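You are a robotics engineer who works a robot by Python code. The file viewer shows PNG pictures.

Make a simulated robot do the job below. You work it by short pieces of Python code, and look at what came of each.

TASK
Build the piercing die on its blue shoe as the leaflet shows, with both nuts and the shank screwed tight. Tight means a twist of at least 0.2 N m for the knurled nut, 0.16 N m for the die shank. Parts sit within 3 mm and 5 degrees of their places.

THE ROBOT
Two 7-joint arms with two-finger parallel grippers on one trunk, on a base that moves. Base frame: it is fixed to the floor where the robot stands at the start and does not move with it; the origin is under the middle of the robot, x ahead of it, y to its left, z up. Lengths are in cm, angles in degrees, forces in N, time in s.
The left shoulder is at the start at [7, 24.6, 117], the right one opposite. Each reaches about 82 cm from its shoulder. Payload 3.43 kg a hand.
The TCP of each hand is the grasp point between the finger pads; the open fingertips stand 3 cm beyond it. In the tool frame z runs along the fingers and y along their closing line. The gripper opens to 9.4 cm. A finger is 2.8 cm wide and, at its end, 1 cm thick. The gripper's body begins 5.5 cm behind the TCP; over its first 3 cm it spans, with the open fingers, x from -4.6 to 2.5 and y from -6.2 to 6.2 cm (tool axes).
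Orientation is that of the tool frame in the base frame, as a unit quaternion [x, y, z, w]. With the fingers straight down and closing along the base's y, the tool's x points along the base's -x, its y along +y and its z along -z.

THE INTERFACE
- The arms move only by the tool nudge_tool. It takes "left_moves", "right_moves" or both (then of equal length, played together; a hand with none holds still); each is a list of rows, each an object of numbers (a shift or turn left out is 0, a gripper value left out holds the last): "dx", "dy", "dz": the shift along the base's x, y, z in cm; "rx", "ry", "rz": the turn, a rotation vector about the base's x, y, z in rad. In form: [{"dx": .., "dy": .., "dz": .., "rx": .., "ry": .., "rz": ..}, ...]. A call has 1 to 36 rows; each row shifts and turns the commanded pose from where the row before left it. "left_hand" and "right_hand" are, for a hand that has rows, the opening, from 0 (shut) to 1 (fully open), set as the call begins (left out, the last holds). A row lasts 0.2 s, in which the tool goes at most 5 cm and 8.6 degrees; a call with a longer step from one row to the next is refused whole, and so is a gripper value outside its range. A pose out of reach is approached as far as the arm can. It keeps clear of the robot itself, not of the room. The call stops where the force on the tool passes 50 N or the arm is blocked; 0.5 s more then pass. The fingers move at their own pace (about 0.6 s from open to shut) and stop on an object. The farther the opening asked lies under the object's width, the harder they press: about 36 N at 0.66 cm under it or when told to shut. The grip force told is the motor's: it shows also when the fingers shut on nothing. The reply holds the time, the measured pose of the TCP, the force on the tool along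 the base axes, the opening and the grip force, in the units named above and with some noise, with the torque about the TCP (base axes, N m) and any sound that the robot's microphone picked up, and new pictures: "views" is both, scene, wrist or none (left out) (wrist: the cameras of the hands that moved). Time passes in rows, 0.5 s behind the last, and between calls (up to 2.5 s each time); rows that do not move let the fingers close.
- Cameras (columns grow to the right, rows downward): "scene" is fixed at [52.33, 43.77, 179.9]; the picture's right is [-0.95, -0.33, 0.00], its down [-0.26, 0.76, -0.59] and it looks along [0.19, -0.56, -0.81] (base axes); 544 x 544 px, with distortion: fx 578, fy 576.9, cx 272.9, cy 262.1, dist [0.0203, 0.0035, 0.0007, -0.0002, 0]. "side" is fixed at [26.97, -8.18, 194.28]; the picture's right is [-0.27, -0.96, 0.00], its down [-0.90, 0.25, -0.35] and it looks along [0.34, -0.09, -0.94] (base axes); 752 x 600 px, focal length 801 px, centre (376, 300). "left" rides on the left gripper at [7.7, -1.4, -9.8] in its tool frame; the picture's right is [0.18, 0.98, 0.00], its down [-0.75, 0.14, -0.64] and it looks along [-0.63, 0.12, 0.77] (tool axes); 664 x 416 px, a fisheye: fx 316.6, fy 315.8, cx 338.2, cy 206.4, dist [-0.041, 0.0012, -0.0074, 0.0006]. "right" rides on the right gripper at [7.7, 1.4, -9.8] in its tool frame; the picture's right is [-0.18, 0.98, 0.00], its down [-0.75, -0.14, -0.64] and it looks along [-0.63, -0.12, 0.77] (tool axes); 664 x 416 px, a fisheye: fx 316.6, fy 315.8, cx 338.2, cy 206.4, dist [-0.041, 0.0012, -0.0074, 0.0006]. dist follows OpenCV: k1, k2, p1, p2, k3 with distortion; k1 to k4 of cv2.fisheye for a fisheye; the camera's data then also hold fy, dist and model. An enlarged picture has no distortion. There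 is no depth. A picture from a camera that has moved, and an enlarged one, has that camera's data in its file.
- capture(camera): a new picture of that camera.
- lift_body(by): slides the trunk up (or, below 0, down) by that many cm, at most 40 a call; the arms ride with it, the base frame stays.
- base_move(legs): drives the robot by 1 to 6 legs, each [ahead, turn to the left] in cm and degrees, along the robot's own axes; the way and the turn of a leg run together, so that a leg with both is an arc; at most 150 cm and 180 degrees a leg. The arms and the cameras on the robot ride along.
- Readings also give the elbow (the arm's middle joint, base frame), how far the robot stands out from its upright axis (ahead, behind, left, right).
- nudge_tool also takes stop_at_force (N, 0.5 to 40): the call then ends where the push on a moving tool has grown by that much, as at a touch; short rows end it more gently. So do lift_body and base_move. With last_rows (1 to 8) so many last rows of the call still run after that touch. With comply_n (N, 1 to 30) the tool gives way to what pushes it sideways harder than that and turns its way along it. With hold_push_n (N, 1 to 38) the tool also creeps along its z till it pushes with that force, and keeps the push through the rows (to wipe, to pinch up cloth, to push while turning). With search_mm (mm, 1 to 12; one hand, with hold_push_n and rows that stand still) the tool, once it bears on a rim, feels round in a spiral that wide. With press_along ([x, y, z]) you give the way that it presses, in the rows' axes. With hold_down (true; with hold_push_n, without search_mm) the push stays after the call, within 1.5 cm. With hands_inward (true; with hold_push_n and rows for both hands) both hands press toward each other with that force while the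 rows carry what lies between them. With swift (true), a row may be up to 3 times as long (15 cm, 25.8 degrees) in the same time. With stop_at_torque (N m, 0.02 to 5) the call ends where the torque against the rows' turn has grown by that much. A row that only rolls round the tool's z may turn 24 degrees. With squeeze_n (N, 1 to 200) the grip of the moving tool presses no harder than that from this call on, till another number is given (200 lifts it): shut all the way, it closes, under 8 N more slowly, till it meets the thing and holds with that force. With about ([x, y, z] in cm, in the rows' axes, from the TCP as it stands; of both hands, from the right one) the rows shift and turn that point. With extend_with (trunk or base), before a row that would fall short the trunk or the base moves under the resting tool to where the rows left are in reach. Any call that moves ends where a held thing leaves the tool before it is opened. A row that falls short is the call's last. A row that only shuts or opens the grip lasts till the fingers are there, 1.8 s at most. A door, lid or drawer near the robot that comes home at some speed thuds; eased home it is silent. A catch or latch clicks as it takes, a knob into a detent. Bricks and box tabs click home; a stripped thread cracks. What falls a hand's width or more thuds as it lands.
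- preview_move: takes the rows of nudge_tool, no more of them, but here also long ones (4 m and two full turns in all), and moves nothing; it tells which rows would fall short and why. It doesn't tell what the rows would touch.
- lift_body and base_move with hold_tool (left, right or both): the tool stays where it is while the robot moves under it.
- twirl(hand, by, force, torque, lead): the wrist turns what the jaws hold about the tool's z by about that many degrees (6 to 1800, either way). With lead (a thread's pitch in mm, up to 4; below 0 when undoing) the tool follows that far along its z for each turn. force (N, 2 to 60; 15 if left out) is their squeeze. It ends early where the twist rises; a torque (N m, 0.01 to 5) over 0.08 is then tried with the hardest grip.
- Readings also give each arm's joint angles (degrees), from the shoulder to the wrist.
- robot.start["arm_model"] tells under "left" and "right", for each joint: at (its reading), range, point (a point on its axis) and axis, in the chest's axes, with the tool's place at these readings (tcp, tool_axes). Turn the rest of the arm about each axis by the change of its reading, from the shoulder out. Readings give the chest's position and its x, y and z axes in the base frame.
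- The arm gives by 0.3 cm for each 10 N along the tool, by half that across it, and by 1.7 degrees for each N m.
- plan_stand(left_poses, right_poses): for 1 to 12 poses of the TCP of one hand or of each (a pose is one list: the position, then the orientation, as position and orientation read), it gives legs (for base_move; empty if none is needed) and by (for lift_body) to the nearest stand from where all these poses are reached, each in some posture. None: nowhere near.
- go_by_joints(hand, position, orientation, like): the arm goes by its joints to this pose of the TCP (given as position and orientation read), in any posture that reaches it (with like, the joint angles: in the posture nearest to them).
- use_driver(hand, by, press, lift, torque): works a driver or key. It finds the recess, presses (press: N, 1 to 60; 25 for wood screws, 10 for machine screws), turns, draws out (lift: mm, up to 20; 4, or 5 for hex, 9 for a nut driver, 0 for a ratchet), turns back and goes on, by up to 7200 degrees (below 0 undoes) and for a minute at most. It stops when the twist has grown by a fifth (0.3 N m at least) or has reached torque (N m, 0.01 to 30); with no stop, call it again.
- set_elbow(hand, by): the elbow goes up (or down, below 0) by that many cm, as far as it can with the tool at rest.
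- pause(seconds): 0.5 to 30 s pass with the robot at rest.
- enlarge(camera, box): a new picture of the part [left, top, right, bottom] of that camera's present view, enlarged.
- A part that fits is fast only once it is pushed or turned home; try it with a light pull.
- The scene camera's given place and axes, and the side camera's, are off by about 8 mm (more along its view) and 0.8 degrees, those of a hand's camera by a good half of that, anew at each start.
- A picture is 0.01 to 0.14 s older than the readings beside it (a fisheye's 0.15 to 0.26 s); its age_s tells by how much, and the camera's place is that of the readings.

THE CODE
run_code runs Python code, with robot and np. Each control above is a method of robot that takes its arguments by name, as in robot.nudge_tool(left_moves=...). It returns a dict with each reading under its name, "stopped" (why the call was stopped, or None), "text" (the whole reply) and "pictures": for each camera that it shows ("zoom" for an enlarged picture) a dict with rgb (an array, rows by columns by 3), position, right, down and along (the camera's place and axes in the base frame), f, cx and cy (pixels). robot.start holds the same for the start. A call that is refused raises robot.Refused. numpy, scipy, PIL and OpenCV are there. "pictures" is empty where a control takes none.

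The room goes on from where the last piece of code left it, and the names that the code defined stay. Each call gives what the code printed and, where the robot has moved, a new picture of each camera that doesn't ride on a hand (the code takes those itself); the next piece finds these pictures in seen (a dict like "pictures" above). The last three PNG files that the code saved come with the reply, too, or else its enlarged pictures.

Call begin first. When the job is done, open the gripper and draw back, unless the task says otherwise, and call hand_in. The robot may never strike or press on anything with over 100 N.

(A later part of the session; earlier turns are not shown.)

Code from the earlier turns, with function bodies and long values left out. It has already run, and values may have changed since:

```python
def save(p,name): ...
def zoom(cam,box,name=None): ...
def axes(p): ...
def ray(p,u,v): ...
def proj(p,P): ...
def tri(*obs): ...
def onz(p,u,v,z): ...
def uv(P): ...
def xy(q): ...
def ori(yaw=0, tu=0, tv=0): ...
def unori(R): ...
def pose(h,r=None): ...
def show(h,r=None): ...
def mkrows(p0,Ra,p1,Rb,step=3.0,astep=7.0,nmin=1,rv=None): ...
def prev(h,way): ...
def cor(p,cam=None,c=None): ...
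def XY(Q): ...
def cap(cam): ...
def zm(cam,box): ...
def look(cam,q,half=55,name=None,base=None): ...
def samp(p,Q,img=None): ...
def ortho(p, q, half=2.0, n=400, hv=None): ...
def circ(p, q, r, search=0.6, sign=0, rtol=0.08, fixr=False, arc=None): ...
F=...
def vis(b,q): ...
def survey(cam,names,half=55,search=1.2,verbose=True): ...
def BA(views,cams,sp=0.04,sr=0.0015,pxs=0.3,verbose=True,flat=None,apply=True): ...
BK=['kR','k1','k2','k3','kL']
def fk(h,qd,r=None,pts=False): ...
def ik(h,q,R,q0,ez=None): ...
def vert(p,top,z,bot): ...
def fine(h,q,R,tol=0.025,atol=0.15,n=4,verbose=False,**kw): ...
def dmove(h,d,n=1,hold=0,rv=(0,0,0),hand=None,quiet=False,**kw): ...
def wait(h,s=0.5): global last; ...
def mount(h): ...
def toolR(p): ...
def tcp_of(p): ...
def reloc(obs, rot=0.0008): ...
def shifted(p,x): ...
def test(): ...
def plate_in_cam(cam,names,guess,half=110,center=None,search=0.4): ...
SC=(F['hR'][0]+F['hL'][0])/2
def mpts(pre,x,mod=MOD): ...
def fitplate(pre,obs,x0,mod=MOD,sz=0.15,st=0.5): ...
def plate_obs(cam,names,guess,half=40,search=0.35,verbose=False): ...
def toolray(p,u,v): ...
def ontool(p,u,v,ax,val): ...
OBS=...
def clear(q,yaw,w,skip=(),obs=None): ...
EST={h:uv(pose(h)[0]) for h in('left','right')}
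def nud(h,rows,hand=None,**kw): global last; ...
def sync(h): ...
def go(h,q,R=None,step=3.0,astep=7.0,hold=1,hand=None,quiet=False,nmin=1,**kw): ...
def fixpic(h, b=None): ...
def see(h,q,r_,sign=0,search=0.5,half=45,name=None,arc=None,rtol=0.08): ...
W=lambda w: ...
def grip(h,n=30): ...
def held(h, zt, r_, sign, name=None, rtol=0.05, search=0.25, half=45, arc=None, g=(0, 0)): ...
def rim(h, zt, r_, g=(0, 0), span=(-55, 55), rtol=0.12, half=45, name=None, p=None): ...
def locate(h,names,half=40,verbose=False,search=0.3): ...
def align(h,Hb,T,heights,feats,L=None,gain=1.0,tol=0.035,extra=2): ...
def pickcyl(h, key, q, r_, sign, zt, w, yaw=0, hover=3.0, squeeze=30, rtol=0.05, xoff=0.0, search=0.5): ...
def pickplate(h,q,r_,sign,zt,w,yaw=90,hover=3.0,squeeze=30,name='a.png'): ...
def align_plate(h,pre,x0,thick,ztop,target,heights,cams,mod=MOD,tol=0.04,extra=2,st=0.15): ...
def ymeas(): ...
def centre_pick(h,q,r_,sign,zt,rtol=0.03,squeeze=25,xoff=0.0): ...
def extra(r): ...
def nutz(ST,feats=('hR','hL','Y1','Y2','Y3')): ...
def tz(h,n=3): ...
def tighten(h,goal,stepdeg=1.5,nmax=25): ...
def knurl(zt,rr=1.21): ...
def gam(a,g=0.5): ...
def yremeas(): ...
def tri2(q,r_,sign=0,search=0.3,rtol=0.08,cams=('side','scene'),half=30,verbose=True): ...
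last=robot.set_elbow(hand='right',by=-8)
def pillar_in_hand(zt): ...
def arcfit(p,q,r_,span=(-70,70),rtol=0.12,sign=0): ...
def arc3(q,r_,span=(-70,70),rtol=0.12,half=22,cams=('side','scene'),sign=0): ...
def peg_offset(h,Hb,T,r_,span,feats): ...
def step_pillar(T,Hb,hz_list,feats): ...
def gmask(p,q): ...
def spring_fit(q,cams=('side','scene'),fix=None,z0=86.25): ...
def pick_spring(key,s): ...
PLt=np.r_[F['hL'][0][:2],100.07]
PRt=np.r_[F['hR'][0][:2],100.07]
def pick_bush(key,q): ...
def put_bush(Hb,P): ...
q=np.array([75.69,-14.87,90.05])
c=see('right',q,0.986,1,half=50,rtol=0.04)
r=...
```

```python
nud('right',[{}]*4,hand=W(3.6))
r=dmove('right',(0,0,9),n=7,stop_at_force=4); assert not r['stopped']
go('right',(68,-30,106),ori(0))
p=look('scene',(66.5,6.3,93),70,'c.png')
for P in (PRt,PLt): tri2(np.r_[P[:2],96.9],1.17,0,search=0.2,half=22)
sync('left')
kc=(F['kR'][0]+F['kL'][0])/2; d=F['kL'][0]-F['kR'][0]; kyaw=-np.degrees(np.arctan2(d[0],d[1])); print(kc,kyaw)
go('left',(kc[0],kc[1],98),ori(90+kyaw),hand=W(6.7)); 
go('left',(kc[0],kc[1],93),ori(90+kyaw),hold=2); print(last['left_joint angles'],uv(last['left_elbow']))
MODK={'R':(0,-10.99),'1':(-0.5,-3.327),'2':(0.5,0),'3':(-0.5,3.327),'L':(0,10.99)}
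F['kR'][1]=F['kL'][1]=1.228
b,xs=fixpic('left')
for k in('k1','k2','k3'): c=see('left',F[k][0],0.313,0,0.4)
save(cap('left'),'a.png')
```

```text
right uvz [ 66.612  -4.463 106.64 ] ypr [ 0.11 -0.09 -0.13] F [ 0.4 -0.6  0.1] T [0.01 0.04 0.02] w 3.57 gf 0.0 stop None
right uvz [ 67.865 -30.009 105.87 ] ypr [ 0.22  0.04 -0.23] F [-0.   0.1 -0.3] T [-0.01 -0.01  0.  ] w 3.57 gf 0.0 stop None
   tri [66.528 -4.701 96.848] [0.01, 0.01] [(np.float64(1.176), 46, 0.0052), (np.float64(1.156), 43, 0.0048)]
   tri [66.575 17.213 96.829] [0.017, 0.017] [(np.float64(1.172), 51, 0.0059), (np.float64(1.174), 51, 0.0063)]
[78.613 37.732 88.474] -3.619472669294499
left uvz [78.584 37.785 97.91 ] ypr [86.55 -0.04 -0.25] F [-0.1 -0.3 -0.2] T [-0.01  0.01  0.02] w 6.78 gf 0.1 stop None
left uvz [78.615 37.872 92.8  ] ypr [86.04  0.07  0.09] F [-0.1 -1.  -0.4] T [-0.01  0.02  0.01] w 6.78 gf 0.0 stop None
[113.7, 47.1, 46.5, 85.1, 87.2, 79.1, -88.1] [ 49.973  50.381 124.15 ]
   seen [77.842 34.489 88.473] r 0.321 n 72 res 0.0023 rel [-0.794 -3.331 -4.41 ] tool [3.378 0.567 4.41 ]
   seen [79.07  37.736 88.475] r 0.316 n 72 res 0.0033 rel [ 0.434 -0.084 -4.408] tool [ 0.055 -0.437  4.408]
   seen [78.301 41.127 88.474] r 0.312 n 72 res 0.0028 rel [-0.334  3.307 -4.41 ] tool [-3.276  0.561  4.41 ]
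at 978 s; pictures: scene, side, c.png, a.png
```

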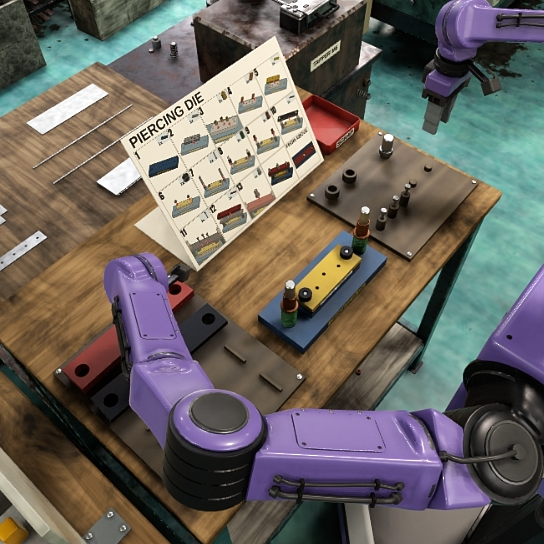

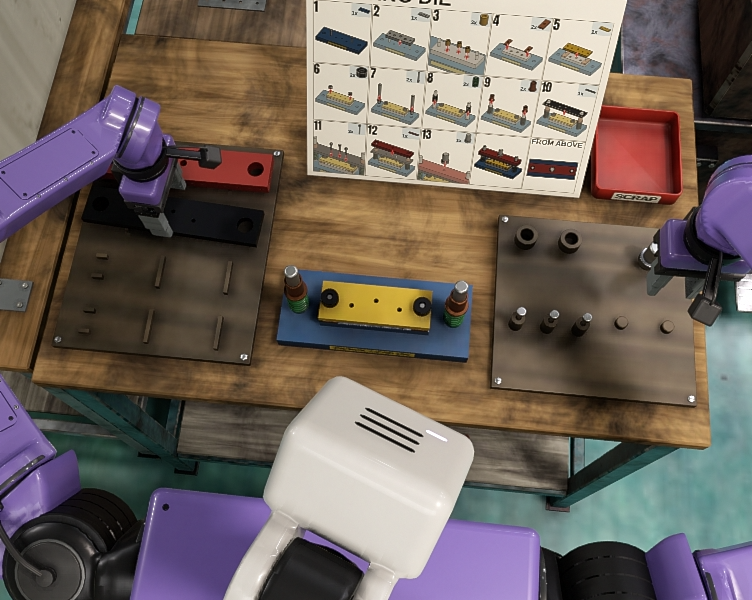

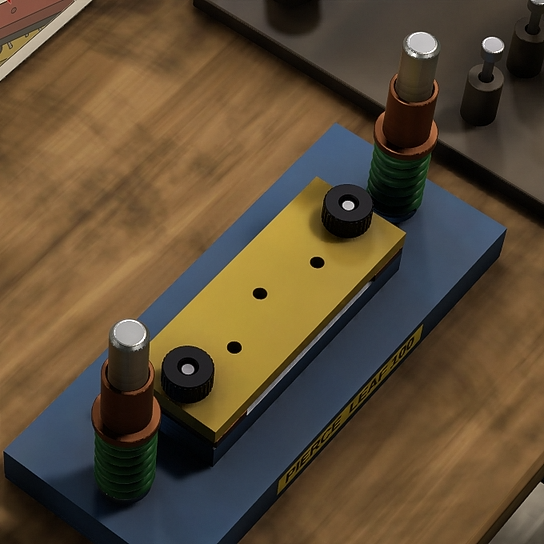

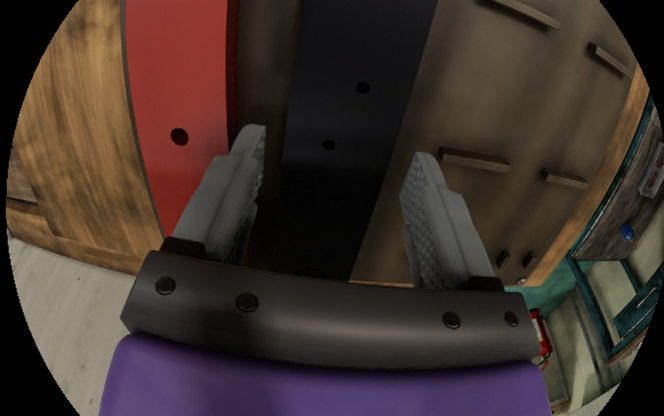

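```python
r=dmove('left',(-0.06,-0.05,-3.25),n=7,hold=2,stop_at_force=4); assert not r['stopped']
c=see('left',F['k2'][0],0.313,0,0.4); ztk=c['tool'][2]
grip('left',200)
dmove('left',(0,0,0.8),n=4,hold=3)
dmove('left',(0,0,2.5),n=5,hold=3)
t=uv(pose('left')[0]); x0=[t[0],t[1],t[2]-ztk,kyaw,0,0]
ob=plate_obs('left',BK,mpts('k',x0,MODK),half=60,search=0.4,verbose=True)+plate_obs('side',BK,mpts('k',x0,MODK))+plate_obs('scene',BK,mpts('k',x0,MODK))
x=fitplate('k',ob,x0,MODK,st=2,sz=0.3); save(cap('left'),'a.png')
```

```text
left uvz [78.602 37.685 89.67 ] ypr [86.04  0.07  0.09] F [0.8 0.4 0.1] T [-0.01 -0.03 -0.02] w 6.78 gf 0.1 stop None
   seen [79.079 37.669 88.475] r 0.316 n 72 res 0.0035 rel [ 0.465  0.011 -1.193] tool [-0.043 -0.464  1.192]
left uvz [78.548 37.685 89.68 ] ypr [86.04 -0.12  0.23] F [-4.1  1.2  2.3] T [-0.02 -0.21 -0.07] w 5.59 gf 36.5 stop None
left uvz [78.577 37.804 89.89 ] ypr [86.04 -0.18  0.14] F [  0.3   1.4 -12.3] T [-0.02  0.05 -0.01] w 5.58 gf 36.4 stop None
left uvz [78.604 37.707 92.81 ] ypr [86.04 -0.25  0.04] F [ -0.4  -0.1 -13. ] T [0.02 0.01 0.01] w 5.58 gf 36.4 stop None
    left k1 (array([77.969, 34.519, 91.618]), np.float64(0.321), 72, 0.0022) 
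    left k2 (array([79.177, 37.769, 91.618]), np.float64(0.319), 72, 0.004) 
    left k3 (array([78.391, 41.158, 91.618]), np.float64(0.321), 72, 0.0037) 
    side kR (array([78.   , 26.778, 91.618]), np.float64(1.23), 69, 0.0054) 
    side k1 (array([77.989, 34.464, 91.618]), np.float64(0.307), 72, 0.0033) 
    side kL (array([79.384, 48.71 , 91.618]), np.float64(1.232), 71, 0.0071) 
    scene kR (array([78.027, 26.786, 91.618]), np.float64(1.233), 72, 0.0041) 
    scene kL (array([79.397, 48.755, 91.618]), np.float64(1.232), 70, 0.0043) 
fit u,v,z,yaw,tu,tv [78.712 37.761 91.591 -3.635 -0.073 -0.049] maxres 2.28
at 986 s; pictures: scene, side, a.png
```

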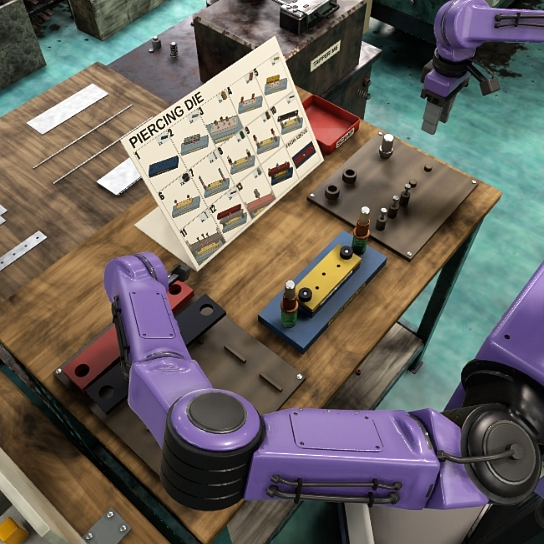

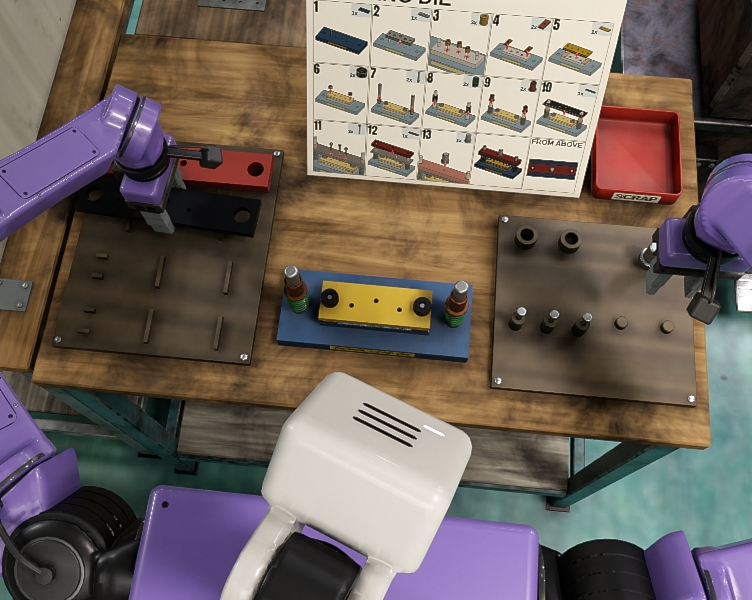

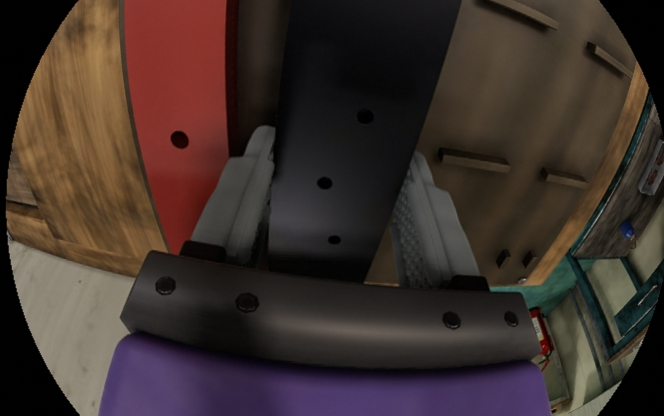

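```python
go('left',(78.6,37.7,105.2),ori(86.04),step=1.5,quiet=True)
go('left',(SC[0]-0.08,SC[1],105.2),ori(89.75),step=1.6); print(last['left_joint angles'],uv(last['left_elbow']))
go('left',(SC[0]-0.08,SC[1],103.6),ori(89.75),hold=2,stop_at_force=4)
t=uv(pose('left')[0]); x0=[t[0]+0.08,t[1],t[2]-1.2,0.07,0,0]
g=mpts('k',x0,MODK); ob=plate_obs('side',BK,g,verbose=True)+plate_obs('scene',BK,g,verbose=True)
x=fitplate('k',ob,x0,MODK,st=0.3,sz=0.15)
p=look('side',(66.5,6.3,102),130,'a.png'); p=look('scene',(66.5,6.3,100),90,'b.png')
```

```text
left uvz [ 66.473   6.294 105.44 ] ypr [90.01  0.38  0.15] F [  0.    0.4 -12.7] T [-0.01  0.04 -0.02] w 5.58 gf 35.4 stop None
[123.3, 17.4, 66.8, 99.8, 93.9, 89.1, -44.2] [ 53.701  36.317 131.84 ]
left uvz [ 66.388   6.208 103.67 ] ypr [90.01  0.38  0.15] F [  0.3   0.3 -12.8] T [-0.03 -0.    0.  ] w 5.58 gf 35.9 stop None
    side kR (array([ 66.534,  -4.636, 102.47 ]), np.float64(1.234), 71, 0.0048) 
    side k1 (array([ 66.02 ,   3.012, 102.47 ]), np.float64(0.319), 71, 0.004) 
    side k2 (array([ 66.769,   6.169, 102.47 ]), np.float64(0.314), 61, 0.0126) BAD
    side k3 (array([ 66.004,   9.665, 102.47 ]), np.float64(0.326), 68, 0.0085) 
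    side kL (array([ 66.487,  17.344, 102.47 ]), np.float64(1.234), 70, 0.0077) 
    scene kR (array([ 66.566,  -4.595, 102.47 ]), np.float64(1.243), 39, 0.007) BAD
    scene k1 (array([ 65.808,   2.736, 102.47 ]), np.float64(0.322), 49, 0.0141) BAD
    scene k2 (array([ 67.014,   6.317, 102.47 ]), np.float64(0.313), 72, 0.0047) 
    scene k3 (array([ 66.011,   9.629, 102.47 ]), np.float64(0.311), 72, 0.0082) 
    scene kL (array([ 66.781,  17.563, 102.47 ]), np.float64(1.217), 59, 0.0163) BAD
fit u,v,z,yaw,tu,tv [ 66.498   6.341 102.502   0.253   0.302   0.008] maxres 1.61
at 995 s; pictures: scene, side, a.png, b.png
```

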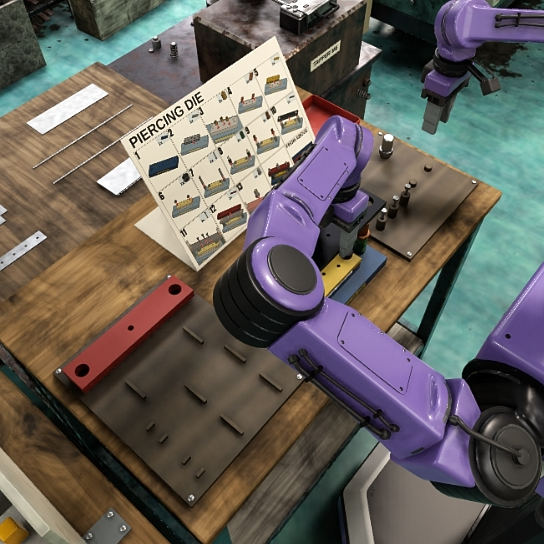

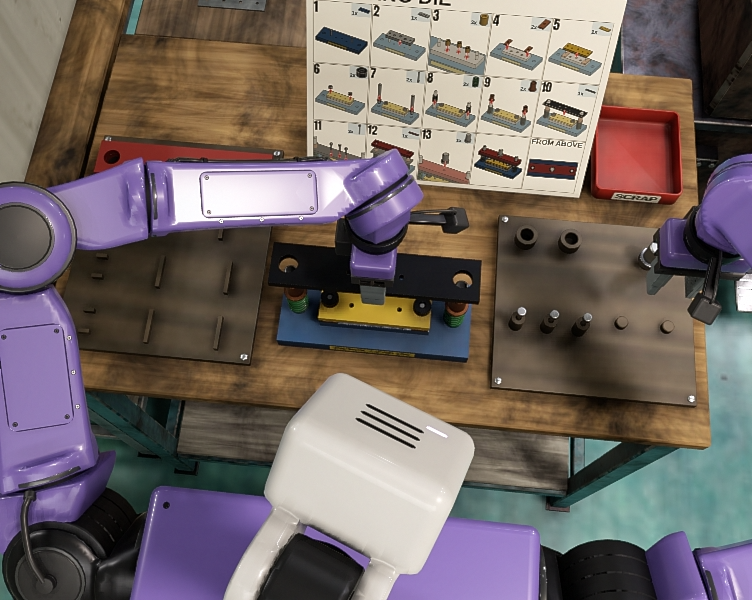

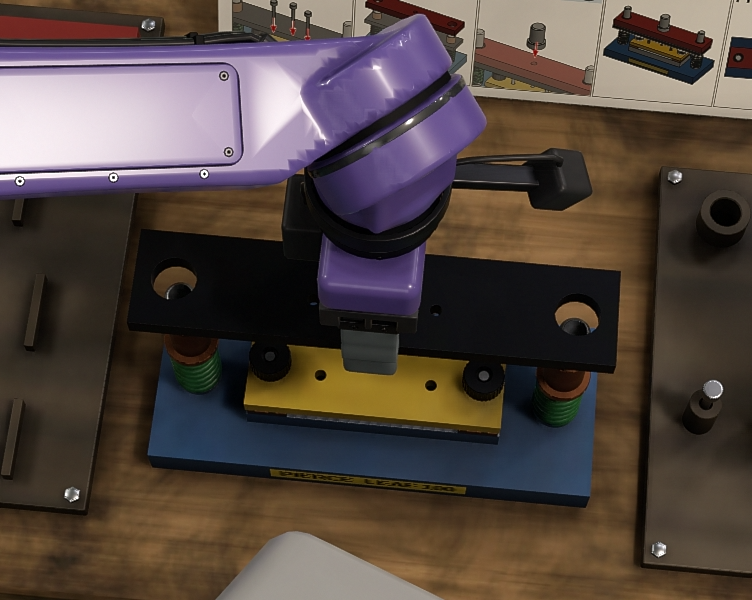

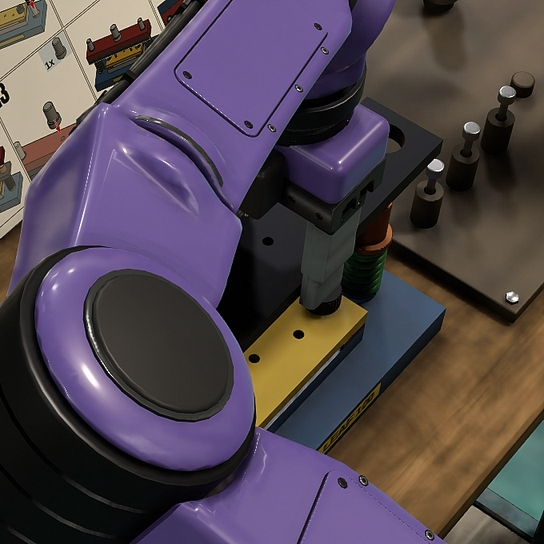

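```python
def plate_obs(cam,names,guess,half=40,search=0.35,verbose=False):
    b=cap(cam); obs=[]
    for k in names:
        q=guess[k]
        if not vis(b,q): continue
        p=look(cam,q,half,None,b); big=F[k][1]>1.0
        c=circ(p,q,F[k][1],min(search,0.2) if big else search,F[k][2],fixr=big,rtol=0.06 if big else 0.08)
        ok=c and c['n']>(40 if big else 54) and c['res']<0.009 and abs(c['r']-F[k][1])<0.04
        if verbose or ok: print('   ',cam,k,c and (c['q'],round(c['r'],3),c['n'],round(c['res'],4)),'' if ok else 'BAD')
        if ok: obs.append((k,p,c['px'],c['q']))
    return obs
F['kR'][1]=F['kL'][1]=1.233
r=dmove('left',(0.055,-0.05,-0.6),n=2,rv=(-0.3,0,-0.15),quiet=True,stop_at_force=4)
r=dmove('left',(0,0,-2.45),n=10,hold=2,stop_at_force=4); assert not r['stopped']
x0=[66.55,6.29,99.45,0.07,0,0]
e,x=align_plate('left','k',x0,1.2,96.85,(66.553,6.29,0.075),[0.8,0.35],[('side','R13L'),('scene','23')],mod=MODK,tol=0.035,st=0.2)
p=look('side',(66.5,6.3,98),130,'a.png')
```

```text
left uvz [ 66.485   6.234 100.56 ] ypr [89.6  0.   0. ] F [ -1.   -0.1 -13.2] T [-0.02 -0.01 -0.01] w 5.58 gf 35.6 stop None
    side kR (array([66.468, -4.736, 99.45 ]), 1.233, 58, 0.0068) 
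    side k1 (array([65.991,  2.929, 99.45 ]), np.float64(0.318), 72, 0.0054) 
    side kL (array([66.544, 17.239, 99.45 ]), 1.233, 65, 0.0076) 
    scene k2 (array([67.018,  6.241, 99.45 ]), np.float64(0.312), 72, 0.0039) 
    scene k3 (array([66.025,  9.577, 99.45 ]), np.float64(0.31), 70, 0.0082) 
fit u,v,z,yaw,tu,tv [66.505  6.252 99.456 -0.224 -0.045 -0.017] maxres 0.77
  offset [-0.048 -0.038  1.406] -0.3
    side kR (array([66.626, -4.682, 98.859]), 1.233, 57, 0.0086) 
    side k1 (array([66.077,  2.984, 98.852]), np.float64(0.319), 72, 0.0059) 
    side kL (array([66.501, 17.313, 98.841]), 1.233, 57, 0.0088) 
    scene k2 (array([67.059,  6.272, 98.85 ]), np.float64(0.311), 72, 0.0039) 
    scene k3 (array([66.039,  9.586, 98.847]), np.float64(0.305), 69, 0.0068) 
fit u,v,z,yaw,tu,tv [66.532  6.312 98.921  0.339 -0.006 -0.012] maxres 0.5
  offset [-0.021  0.022  0.871] 0.26
    side kR (array([66.564, -4.725, 98.401]), 1.233, 55, 0.0063) 
    side k1 (array([66.024,  2.93 , 98.4  ]), np.float64(0.319), 72, 0.0044) 
    side k3 (array([65.991,  9.578, 98.4  ]), np.float64(0.329), 57, 0.0035) 
    side kL (array([66.459, 17.251, 98.399]), 1.233, 47, 0.0075) 
    scene k2 (array([67.003,  6.297, 98.4  ]), np.float64(0.312), 72, 0.0043) 
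fit u,v,z,yaw,tu,tv [66.527  6.261 98.355  0.315  0.089 -0.013] maxres 0.54
  offset [-0.026 -0.029  0.305] 0.24
    side kR (array([66.498, -4.635, 98.278]), 1.233, 51, 0.0085) 
    side k1 (array([66.023,  3.027, 98.29 ]), np.float64(0.319), 72, 0.0041) 
    scene k2 (array([67.053,  6.365, 98.295]), np.float64(0.309), 72, 0.0045) 
fit u,v,z,yaw,tu,tv [66.553  6.352 98.269 -0.238  0.095 -0.04 ] maxres 0.82
  offset [0.    0.062 0.219] -0.31
    side kR (array([66.556, -4.692, 98.19 ]), 1.233, 55, 0.0074) 
    side k1 (array([66.077,  2.974, 98.203]), np.float64(0.319), 71, 0.0049) 
    side kL (array([66.63 , 17.292, 98.227]), 1.233, 53, 0.0084) 
    scene k2 (array([67.101,  6.278, 98.209]), np.float64(0.309), 72, 0.0039) 
fit u,v,z,yaw,tu,tv [66.583  6.299 98.234 -0.198  0.087 -0.06 ] maxres 0.55
  offset [0.03  0.009 0.184] -0.27
at 1002 s; pictures: scene, side, a.png
```

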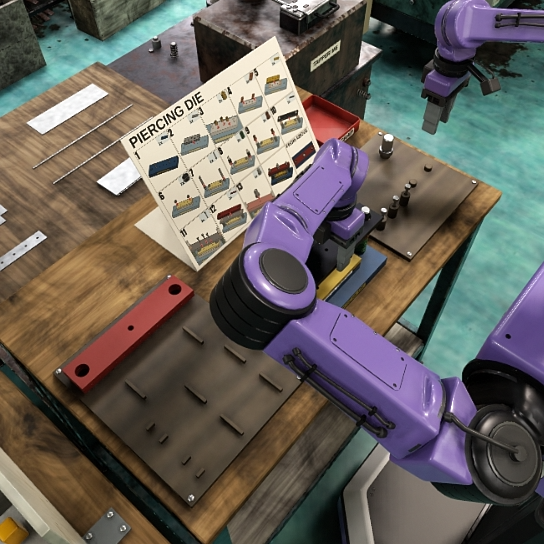

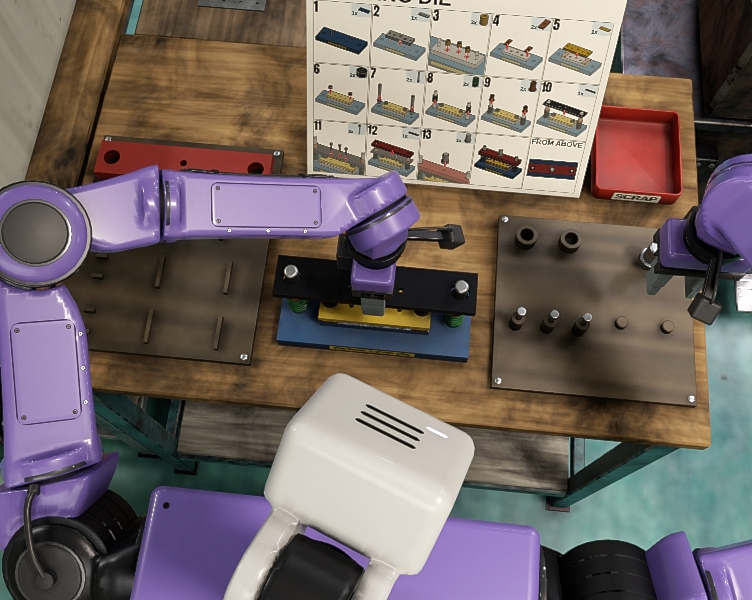

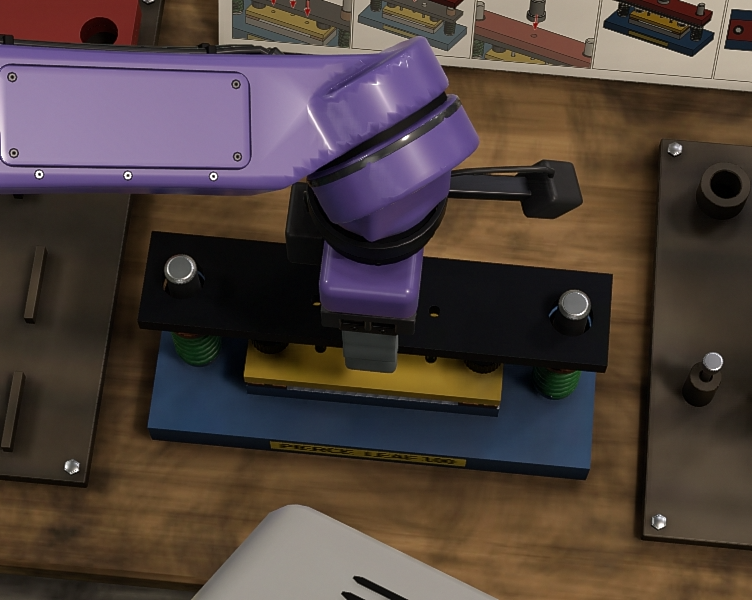

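```python
show('left'); show('right')
print(x)
```

```text
left uvz [66.606  6.282 99.41 ] ypr [89.44  0.04  0.25] F [  0.8  -0.5 -12.8] T [ 0.01 -0.02  0.02] w 5.58 gf 35.9 stop None
right uvz [ 67.865 -30.202 105.7  ] ypr [0.11 0.   0.  ] F [1.3 0.2 0.6] T [ 0.   -0.01 -0.01] w 3.57 gf 0.0 stop None
[66.583  6.299 98.234 -0.198  0.087 -0.06 ]
at 1002 s; pictures: none, as the robot has not moved
```

```python
dmove('left',(-0.02,-0.005,-0.04),n=2,hold=2,rv=(0,0,0.14),stop_at_force=4)
g=mpts('K',x,MODK) if 'KR' in F else None
print([k for k in F])
```

```text
left uvz [66.599  6.354 99.38 ] ypr [90.1  -0.41  0.  ] F [ -0.7  -0.1 -11.5] T [ 0.01 -0.02  0.01] w 5.58 gf 36.0 stop None
['hR', 'hL', 's1', 's2', 's3', 'gR', 'g1', 'g2', 'g3', 'gL', 'yR', 'y1', 'y2', 'y3', 'yL', 'a1', 'a2', 'kR', 'kL', 'rR', 'rM', 'rL', 'k1', 'k2', 'k3', 'b1', 'b2', 'b3', 'pR', 'p1', 'p2', 'p3', 'pL', 'tR', 'tL', 'q2', 'c1', 'c2', 'c3', 'YR', 'Y1', 'Y2', 'Y3', 'YL']
at 1003 s; pictures: scene, side
```

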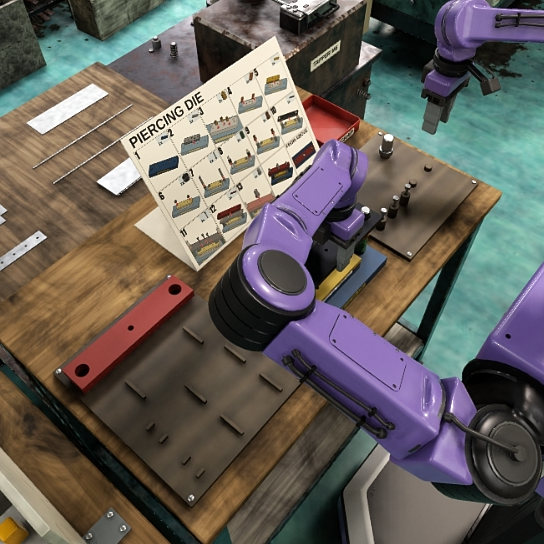

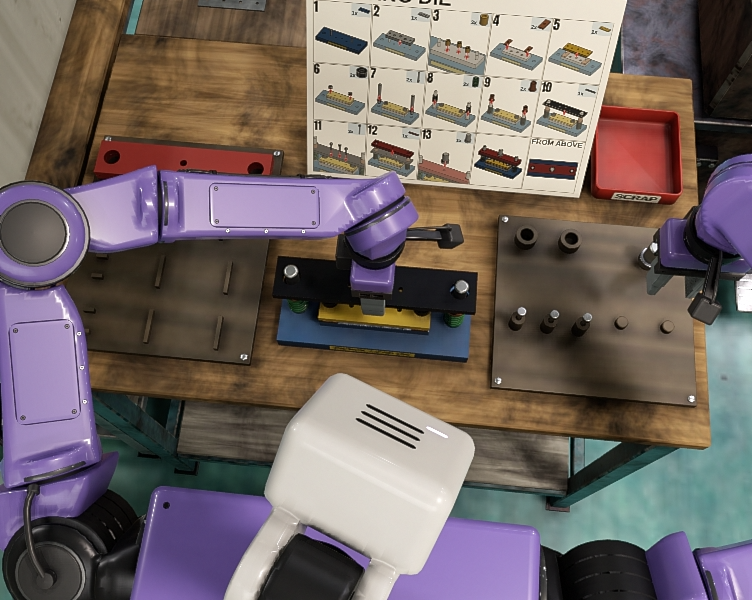

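```python
print({k:F[k] for k in F if k[0] in 'kr'}, MODK)
def refit(pre,x,cams,mod):
    g=mpts(pre,x,mod); ob=[]
    for cam,names in cams: ob+=plate_obs(cam,[pre+n for n in names],g)
    return fitplate(pre,ob,x,mod,st=0.15)
x=refit('k',x,[('side','R13L'),('scene','23')],MODK)
```

```text
{'kR': [array([77.919, 26.769, 88.474]), 1.233, 0], 'kL': [array([79.306, 48.695, 88.474]), 1.233, 0], 'rR': [array([86.994, 26.497, 89.155]), 1.22, 1], 'rM': [array([86.981, 37.499, 89.156]), 0.545, 1], 'rL': [array([86.968, 48.483, 89.157]), 1.22, 1], 'k1': [array([77.898, 34.462, 88.473]), 0.313, 0], 'k2': [array([79.103, 37.724, 88.475]), 0.313, 0], 'k3': [array([78.313, 41.105, 88.474]), 0.313, 0]} {'R': (0, -10.99), '1': (-0.5, -3.327), '2': (0.5, 0), '3': (-0.5, 3.327), 'L': (0, 10.99)}
    side kR (array([66.667, -4.646, 98.217]), 1.233, 58, 0.0083) 
    side k1 (array([66.106,  3.012, 98.228]), np.float64(0.319), 72, 0.0064) 
    side kL (array([66.499, 17.316, 98.251]), 1.233, 51, 0.0065) 
    scene k2 (array([67.081,  6.376, 98.235]), np.float64(0.311), 72, 0.0046) 
fit u,v,z,yaw,tu,tv [66.604  6.339 98.181  0.416  0.04  -0.064] maxres 0.52
at 1003 s; pictures: 2056_zoom.png, 2058_zoom.png, 2059_zoom.png
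```

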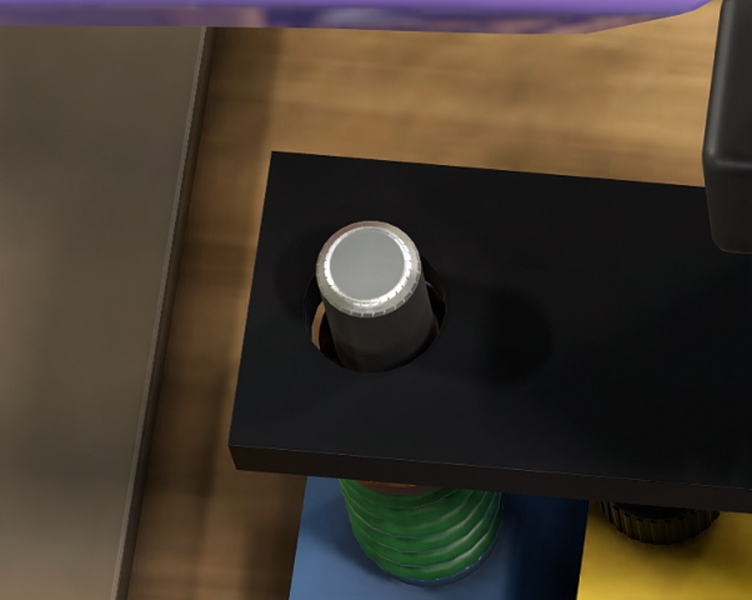

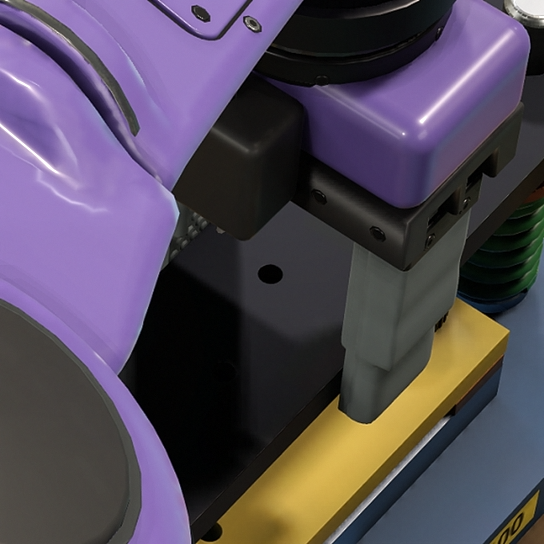

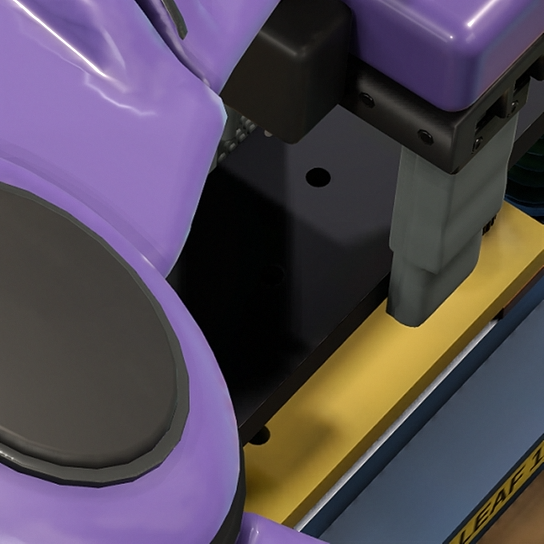

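```python
dmove('left',(-0.045,-0.04,-0.05),n=2,hold=2,rv=(0,0,-0.08),stop_at_force=4)
x[:3]+=(-0.045,-0.04,-0.05)
x=refit('k',x,[('side','R13L'),('scene','23')],MODK)
```

```text
left uvz [66.628  6.226 99.39 ] ypr [90.1  -0.41  0.  ] F [ -0.5  -0.4 -12.8] T [-0.03  0.01  0.01] w 5.58 gf 35.8 stop None
    side kR (array([66.651, -4.792, 98.123]), 1.233, 54, 0.008) 
    side k1 (array([66.088,  2.875, 98.128]), np.float64(0.321), 72, 0.0065) 
    side kL (array([66.485, 17.192, 98.138]), 1.233, 51, 0.0081) 
    scene k2 (array([67.066,  6.188, 98.131]), np.float64(0.312), 72, 0.0049) 
fit u,v,z,yaw,tu,tv [66.557  6.201 98.155  0.412 -0.004 -0.069] maxres 0.57
at 1004 s; pictures: scene, side, 2065_zoom.png, 2067_zoom.png, 2068_zoom.png
```

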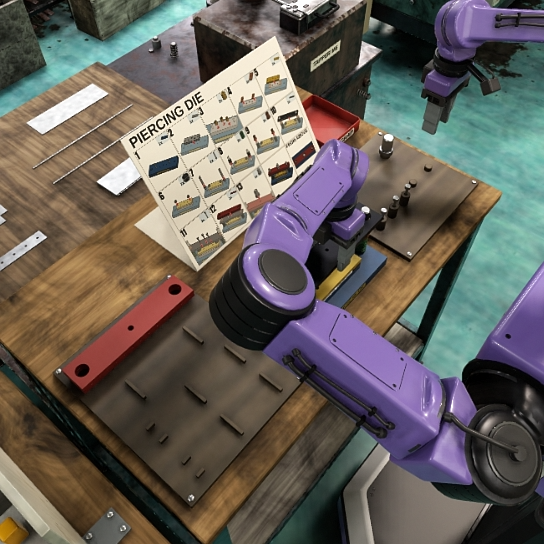

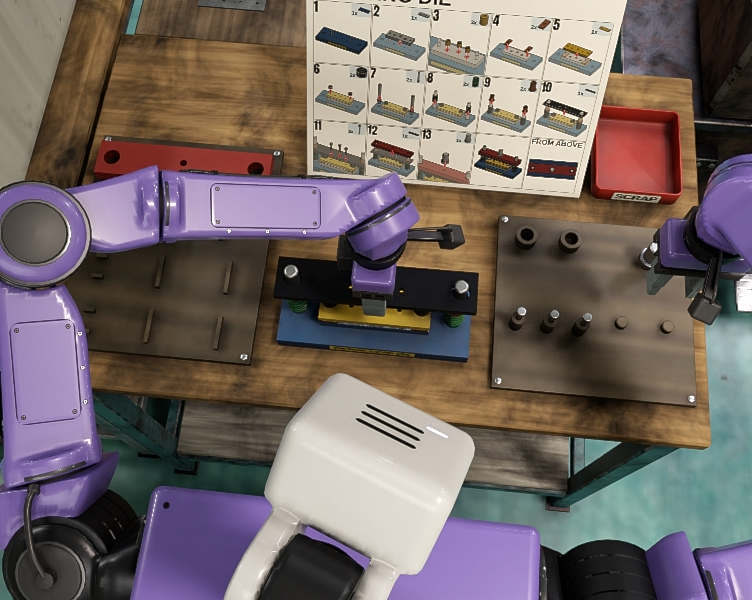

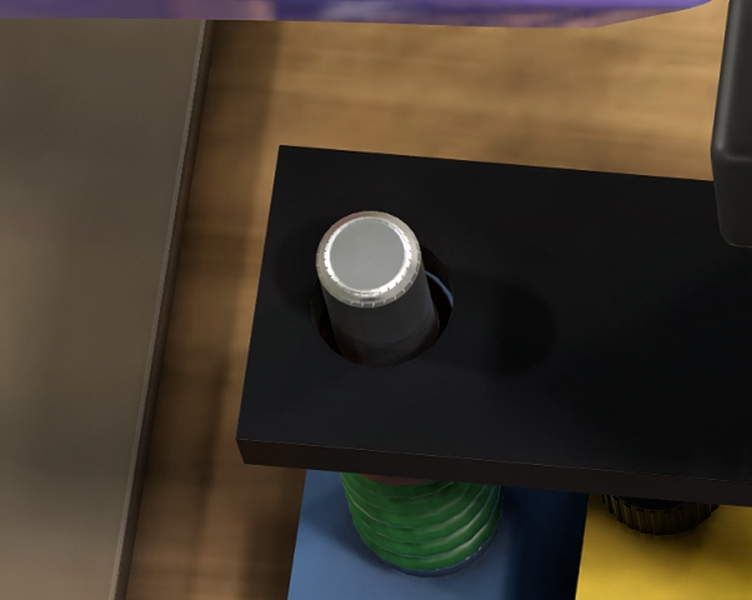

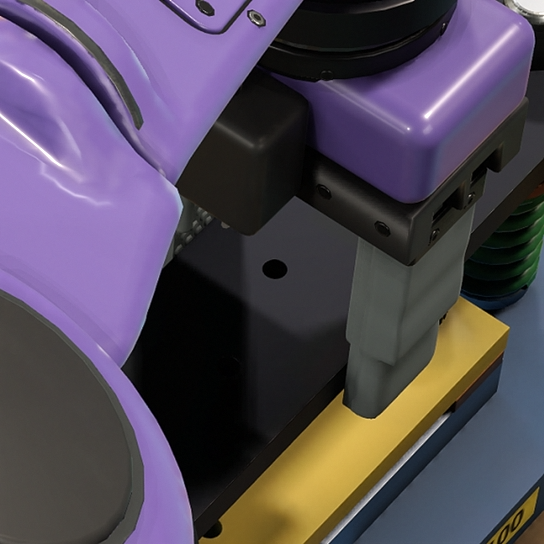

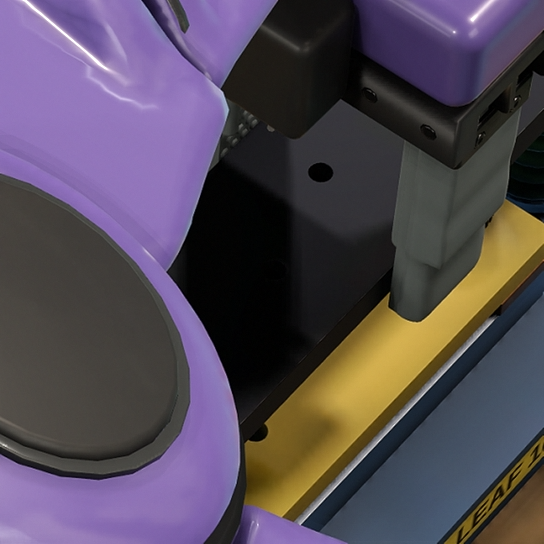

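```python
for i in range(4):
    r=dmove('left',(0,0.02 if i==0 else 0,-0.15),n=2,hold=2,rv=(0,0,-0.1 if i==0 else 0),stop_at_force=5)
    if r['stopped']: break
x[2]-=0.15*(i+1)
x=refit('k',x,[('side','R13L'),('scene','23')],MODK)
```

```text
left uvz [66.4    6.148 99.18 ] ypr [89.92 -0.06 -0.09] F [ -0.2   0.2 -11.1] T [ 0.12 -0.03 -0.03] w 5.58 gf 35.7 stop None
left uvz [66.426  6.276 99.19 ] ypr [90.17  0.    0.  ] F [ -0.6   1.3 -11.4] T [ 0.25 -0.01  0.04] w 5.58 gf 35.8 stop None
left uvz [66.442  6.261 99.03 ] ypr [90.26  0.    0.  ] F [ 0.1 -1.  -8.9] T [ 0.34 -0.02  0.08] w 5.58 gf 36.0 stop None
left uvz [66.405  6.193 98.67 ] ypr [90.01 -0.48 -0.09] F [ -0.8  -0.3 -13. ] T [-0.01  0.02  0.  ] w 5.58 gf 35.6 stop None
    side k1 (array([65.918,  2.874, 97.554]), np.float64(0.318), 72, 0.0058) 
    scene k2 (array([66.946,  6.222, 97.555]), np.float64(0.308), 72, 0.0062) 
    scene k3 (array([65.972,  9.526, 97.554]), np.float64(0.31), 72, 0.0089) 
fit u,v,z,yaw,tu,tv [66.454  6.198 97.532 -0.4    0.079 -0.053] maxres 0.87
at 1008 s; pictures: scene, side, 2078_zoom.png, 2080_zoom.png, 2081_zoom.png
```

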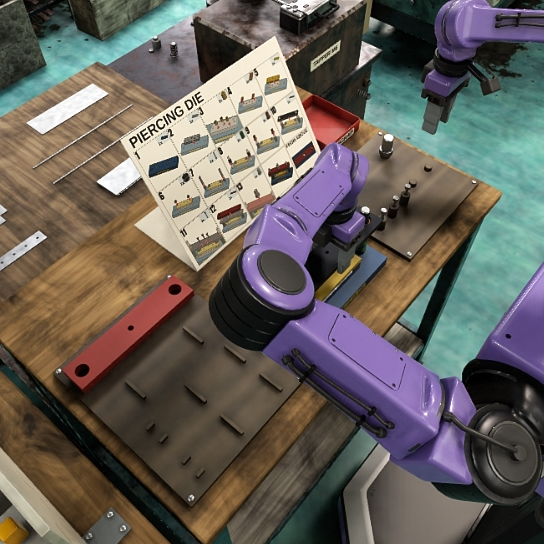

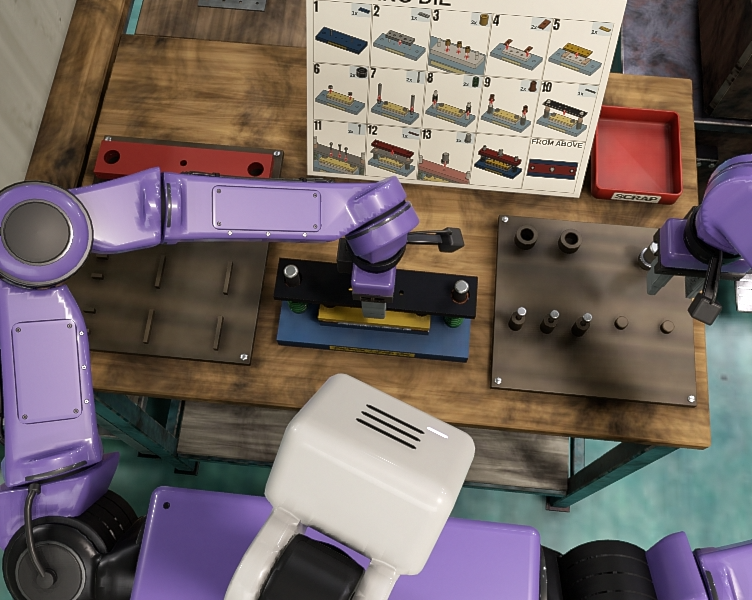

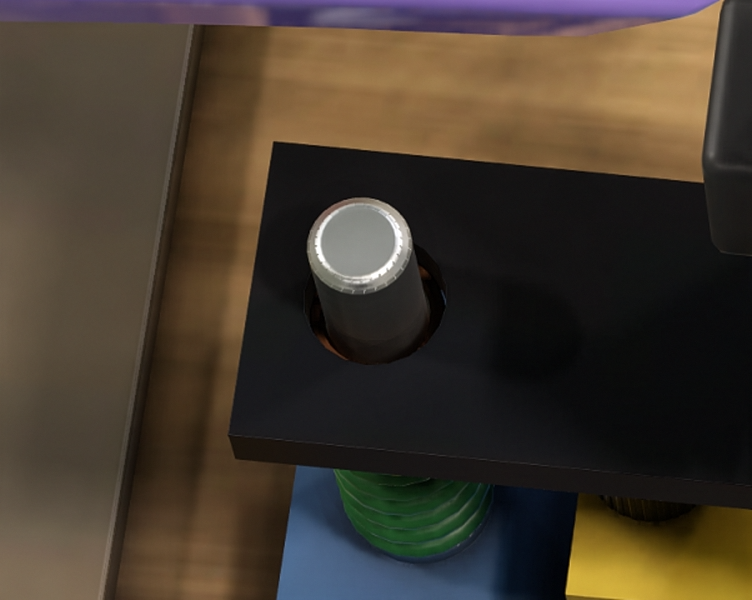

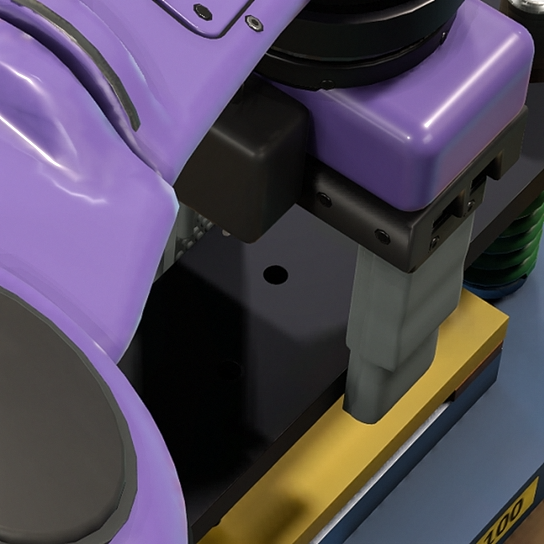

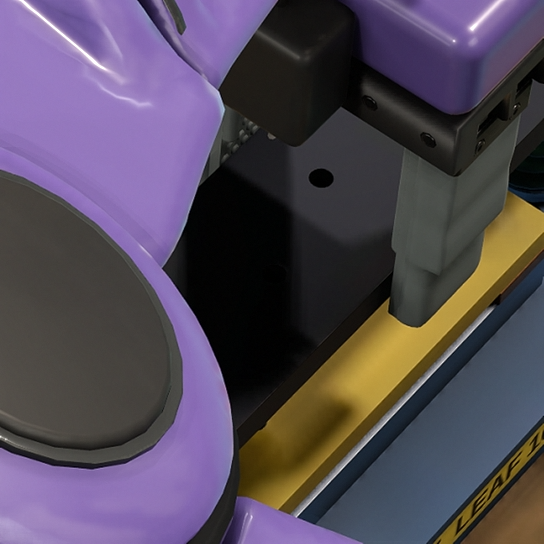

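```python
for i in range(6):
    r=dmove('left',(0.04 if i<2 else 0,0.04 if i==0 else 0,-0.45),n=3,hold=2,stop_at_force=6)
    if r['stopped']: break
```

```text
left uvz [66.484  6.32  98.29 ] ypr [90.01 -0.41  0.01] F [  0.6   0.4 -12.3] T [-0.04  0.01 -0.01] w 5.58 gf 36.0 stop None
left uvz [66.527  6.208 97.95 ] ypr [90.01 -0.41  0.01] F [  0.7  -0.4 -12.7] T [-0.02 -0.01  0.02] w 5.58 gf 36.3 stop None
left uvz [66.485  6.288 97.39 ] ypr [89.69 -0.35  0.1 ] F [  0.5  -0.2 -13.1] T [-0.01  0.02  0.13] w 5.58 gf 35.8 stop None
left uvz [66.45   6.242 96.9  ] ypr [89.69 -0.25  0.04] F [  0.2   0.7 -12.7] T [ 0.03 -0.03  0.05] w 5.58 gf 35.7 stop None
left uvz [66.563  6.2   96.37 ] ypr [89.76 -0.25  0.04] F [ -1.5   1.3 -12.3] T [0.04 0.01 0.12] w 5.58 gf 36.9 stop None
left uvz [66.579  6.378 96.13 ] ypr [89.85 -0.83  0.01] F [ -1.7  -1.1 -11.4] T [-0.12  0.01  0.11] w 5.58 gf 36.3 stop None
at 1015 s; pictures: scene, side
```

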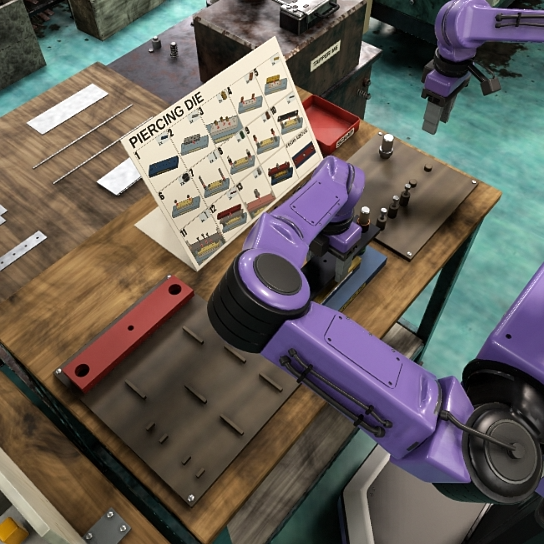

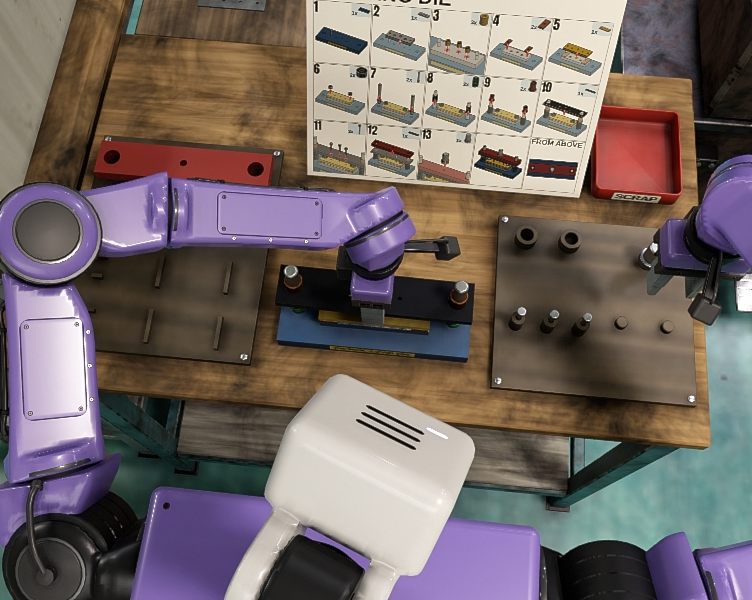

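```python
for i in range(8):
    r=dmove('left',(0,0,-0.2),n=2,hold=3,stop_at_force=9)
    if r['stopped'] or r['left_contact_force'][2]>-1.5: break
```

```text
left uvz [66.525  6.518 96.08 ] ypr [89.76 -0.99 -0.02] F [-2.   1.6 -8.4] T [-0.32  0.04  0.1 ] w 5.58 gf 36.3 stop None
left uvz [66.519  6.505 96.08 ] ypr [89.76 -0.99 -0.02] F [-1.3  1.1 -4.1] T [-0.25  0.07  0.11] w 5.58 gf 35.8 stop None
left uvz [66.519  6.505 96.08 ] ypr [89.76 -0.99 -0.02] F [-0.1  3.4  2.1] T [-0.23  0.09  0.09] w 5.58 gf 35.7 stop None
at 1019 s; pictures: scene, side
```

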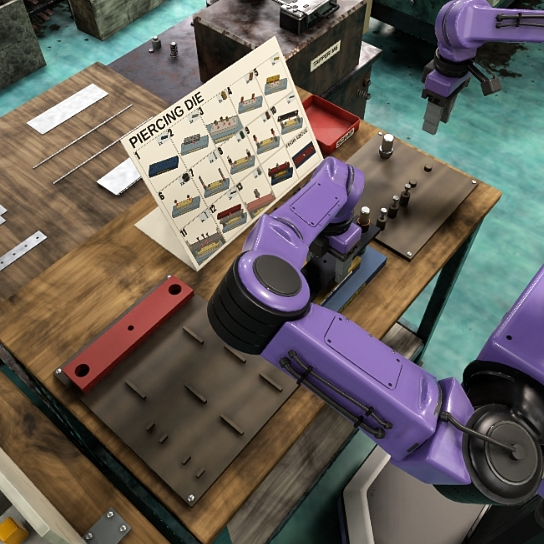

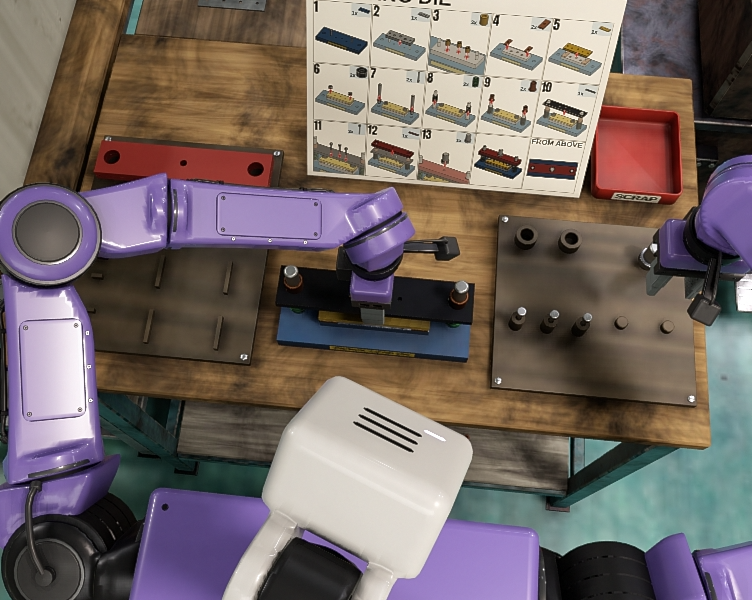

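```python
x[:4]=(66.55,6.29,94.85,0)
x=refit('k',x,[('side','R13L'),('scene','23')],MODK)
p=look('side',(66.55,6.3,93),110,'a.png')
```

```text
side kR (array([66.498, -4.649, 94.835]), 1.233, 46, 0.0062) 
    side k1 (array([66.033,  3.015, 94.845]), np.float64(0.318), 72, 0.0043) 
    side kL (array([66.567, 17.282, 94.865]), 1.233, 49, 0.0065) 
    scene k2 (array([67.055,  6.396, 94.85 ]), np.float64(0.308), 72, 0.005) 
    scene k3 (array([66.037,  9.74 , 94.854]), np.float64(0.313), 65, 0.0069) 
fit u,v,z,yaw,tu,tv [66.587  6.329 94.722 -0.236 -0.077 -0.067] maxres 1.77
at 1019 s; pictures: a.png
```

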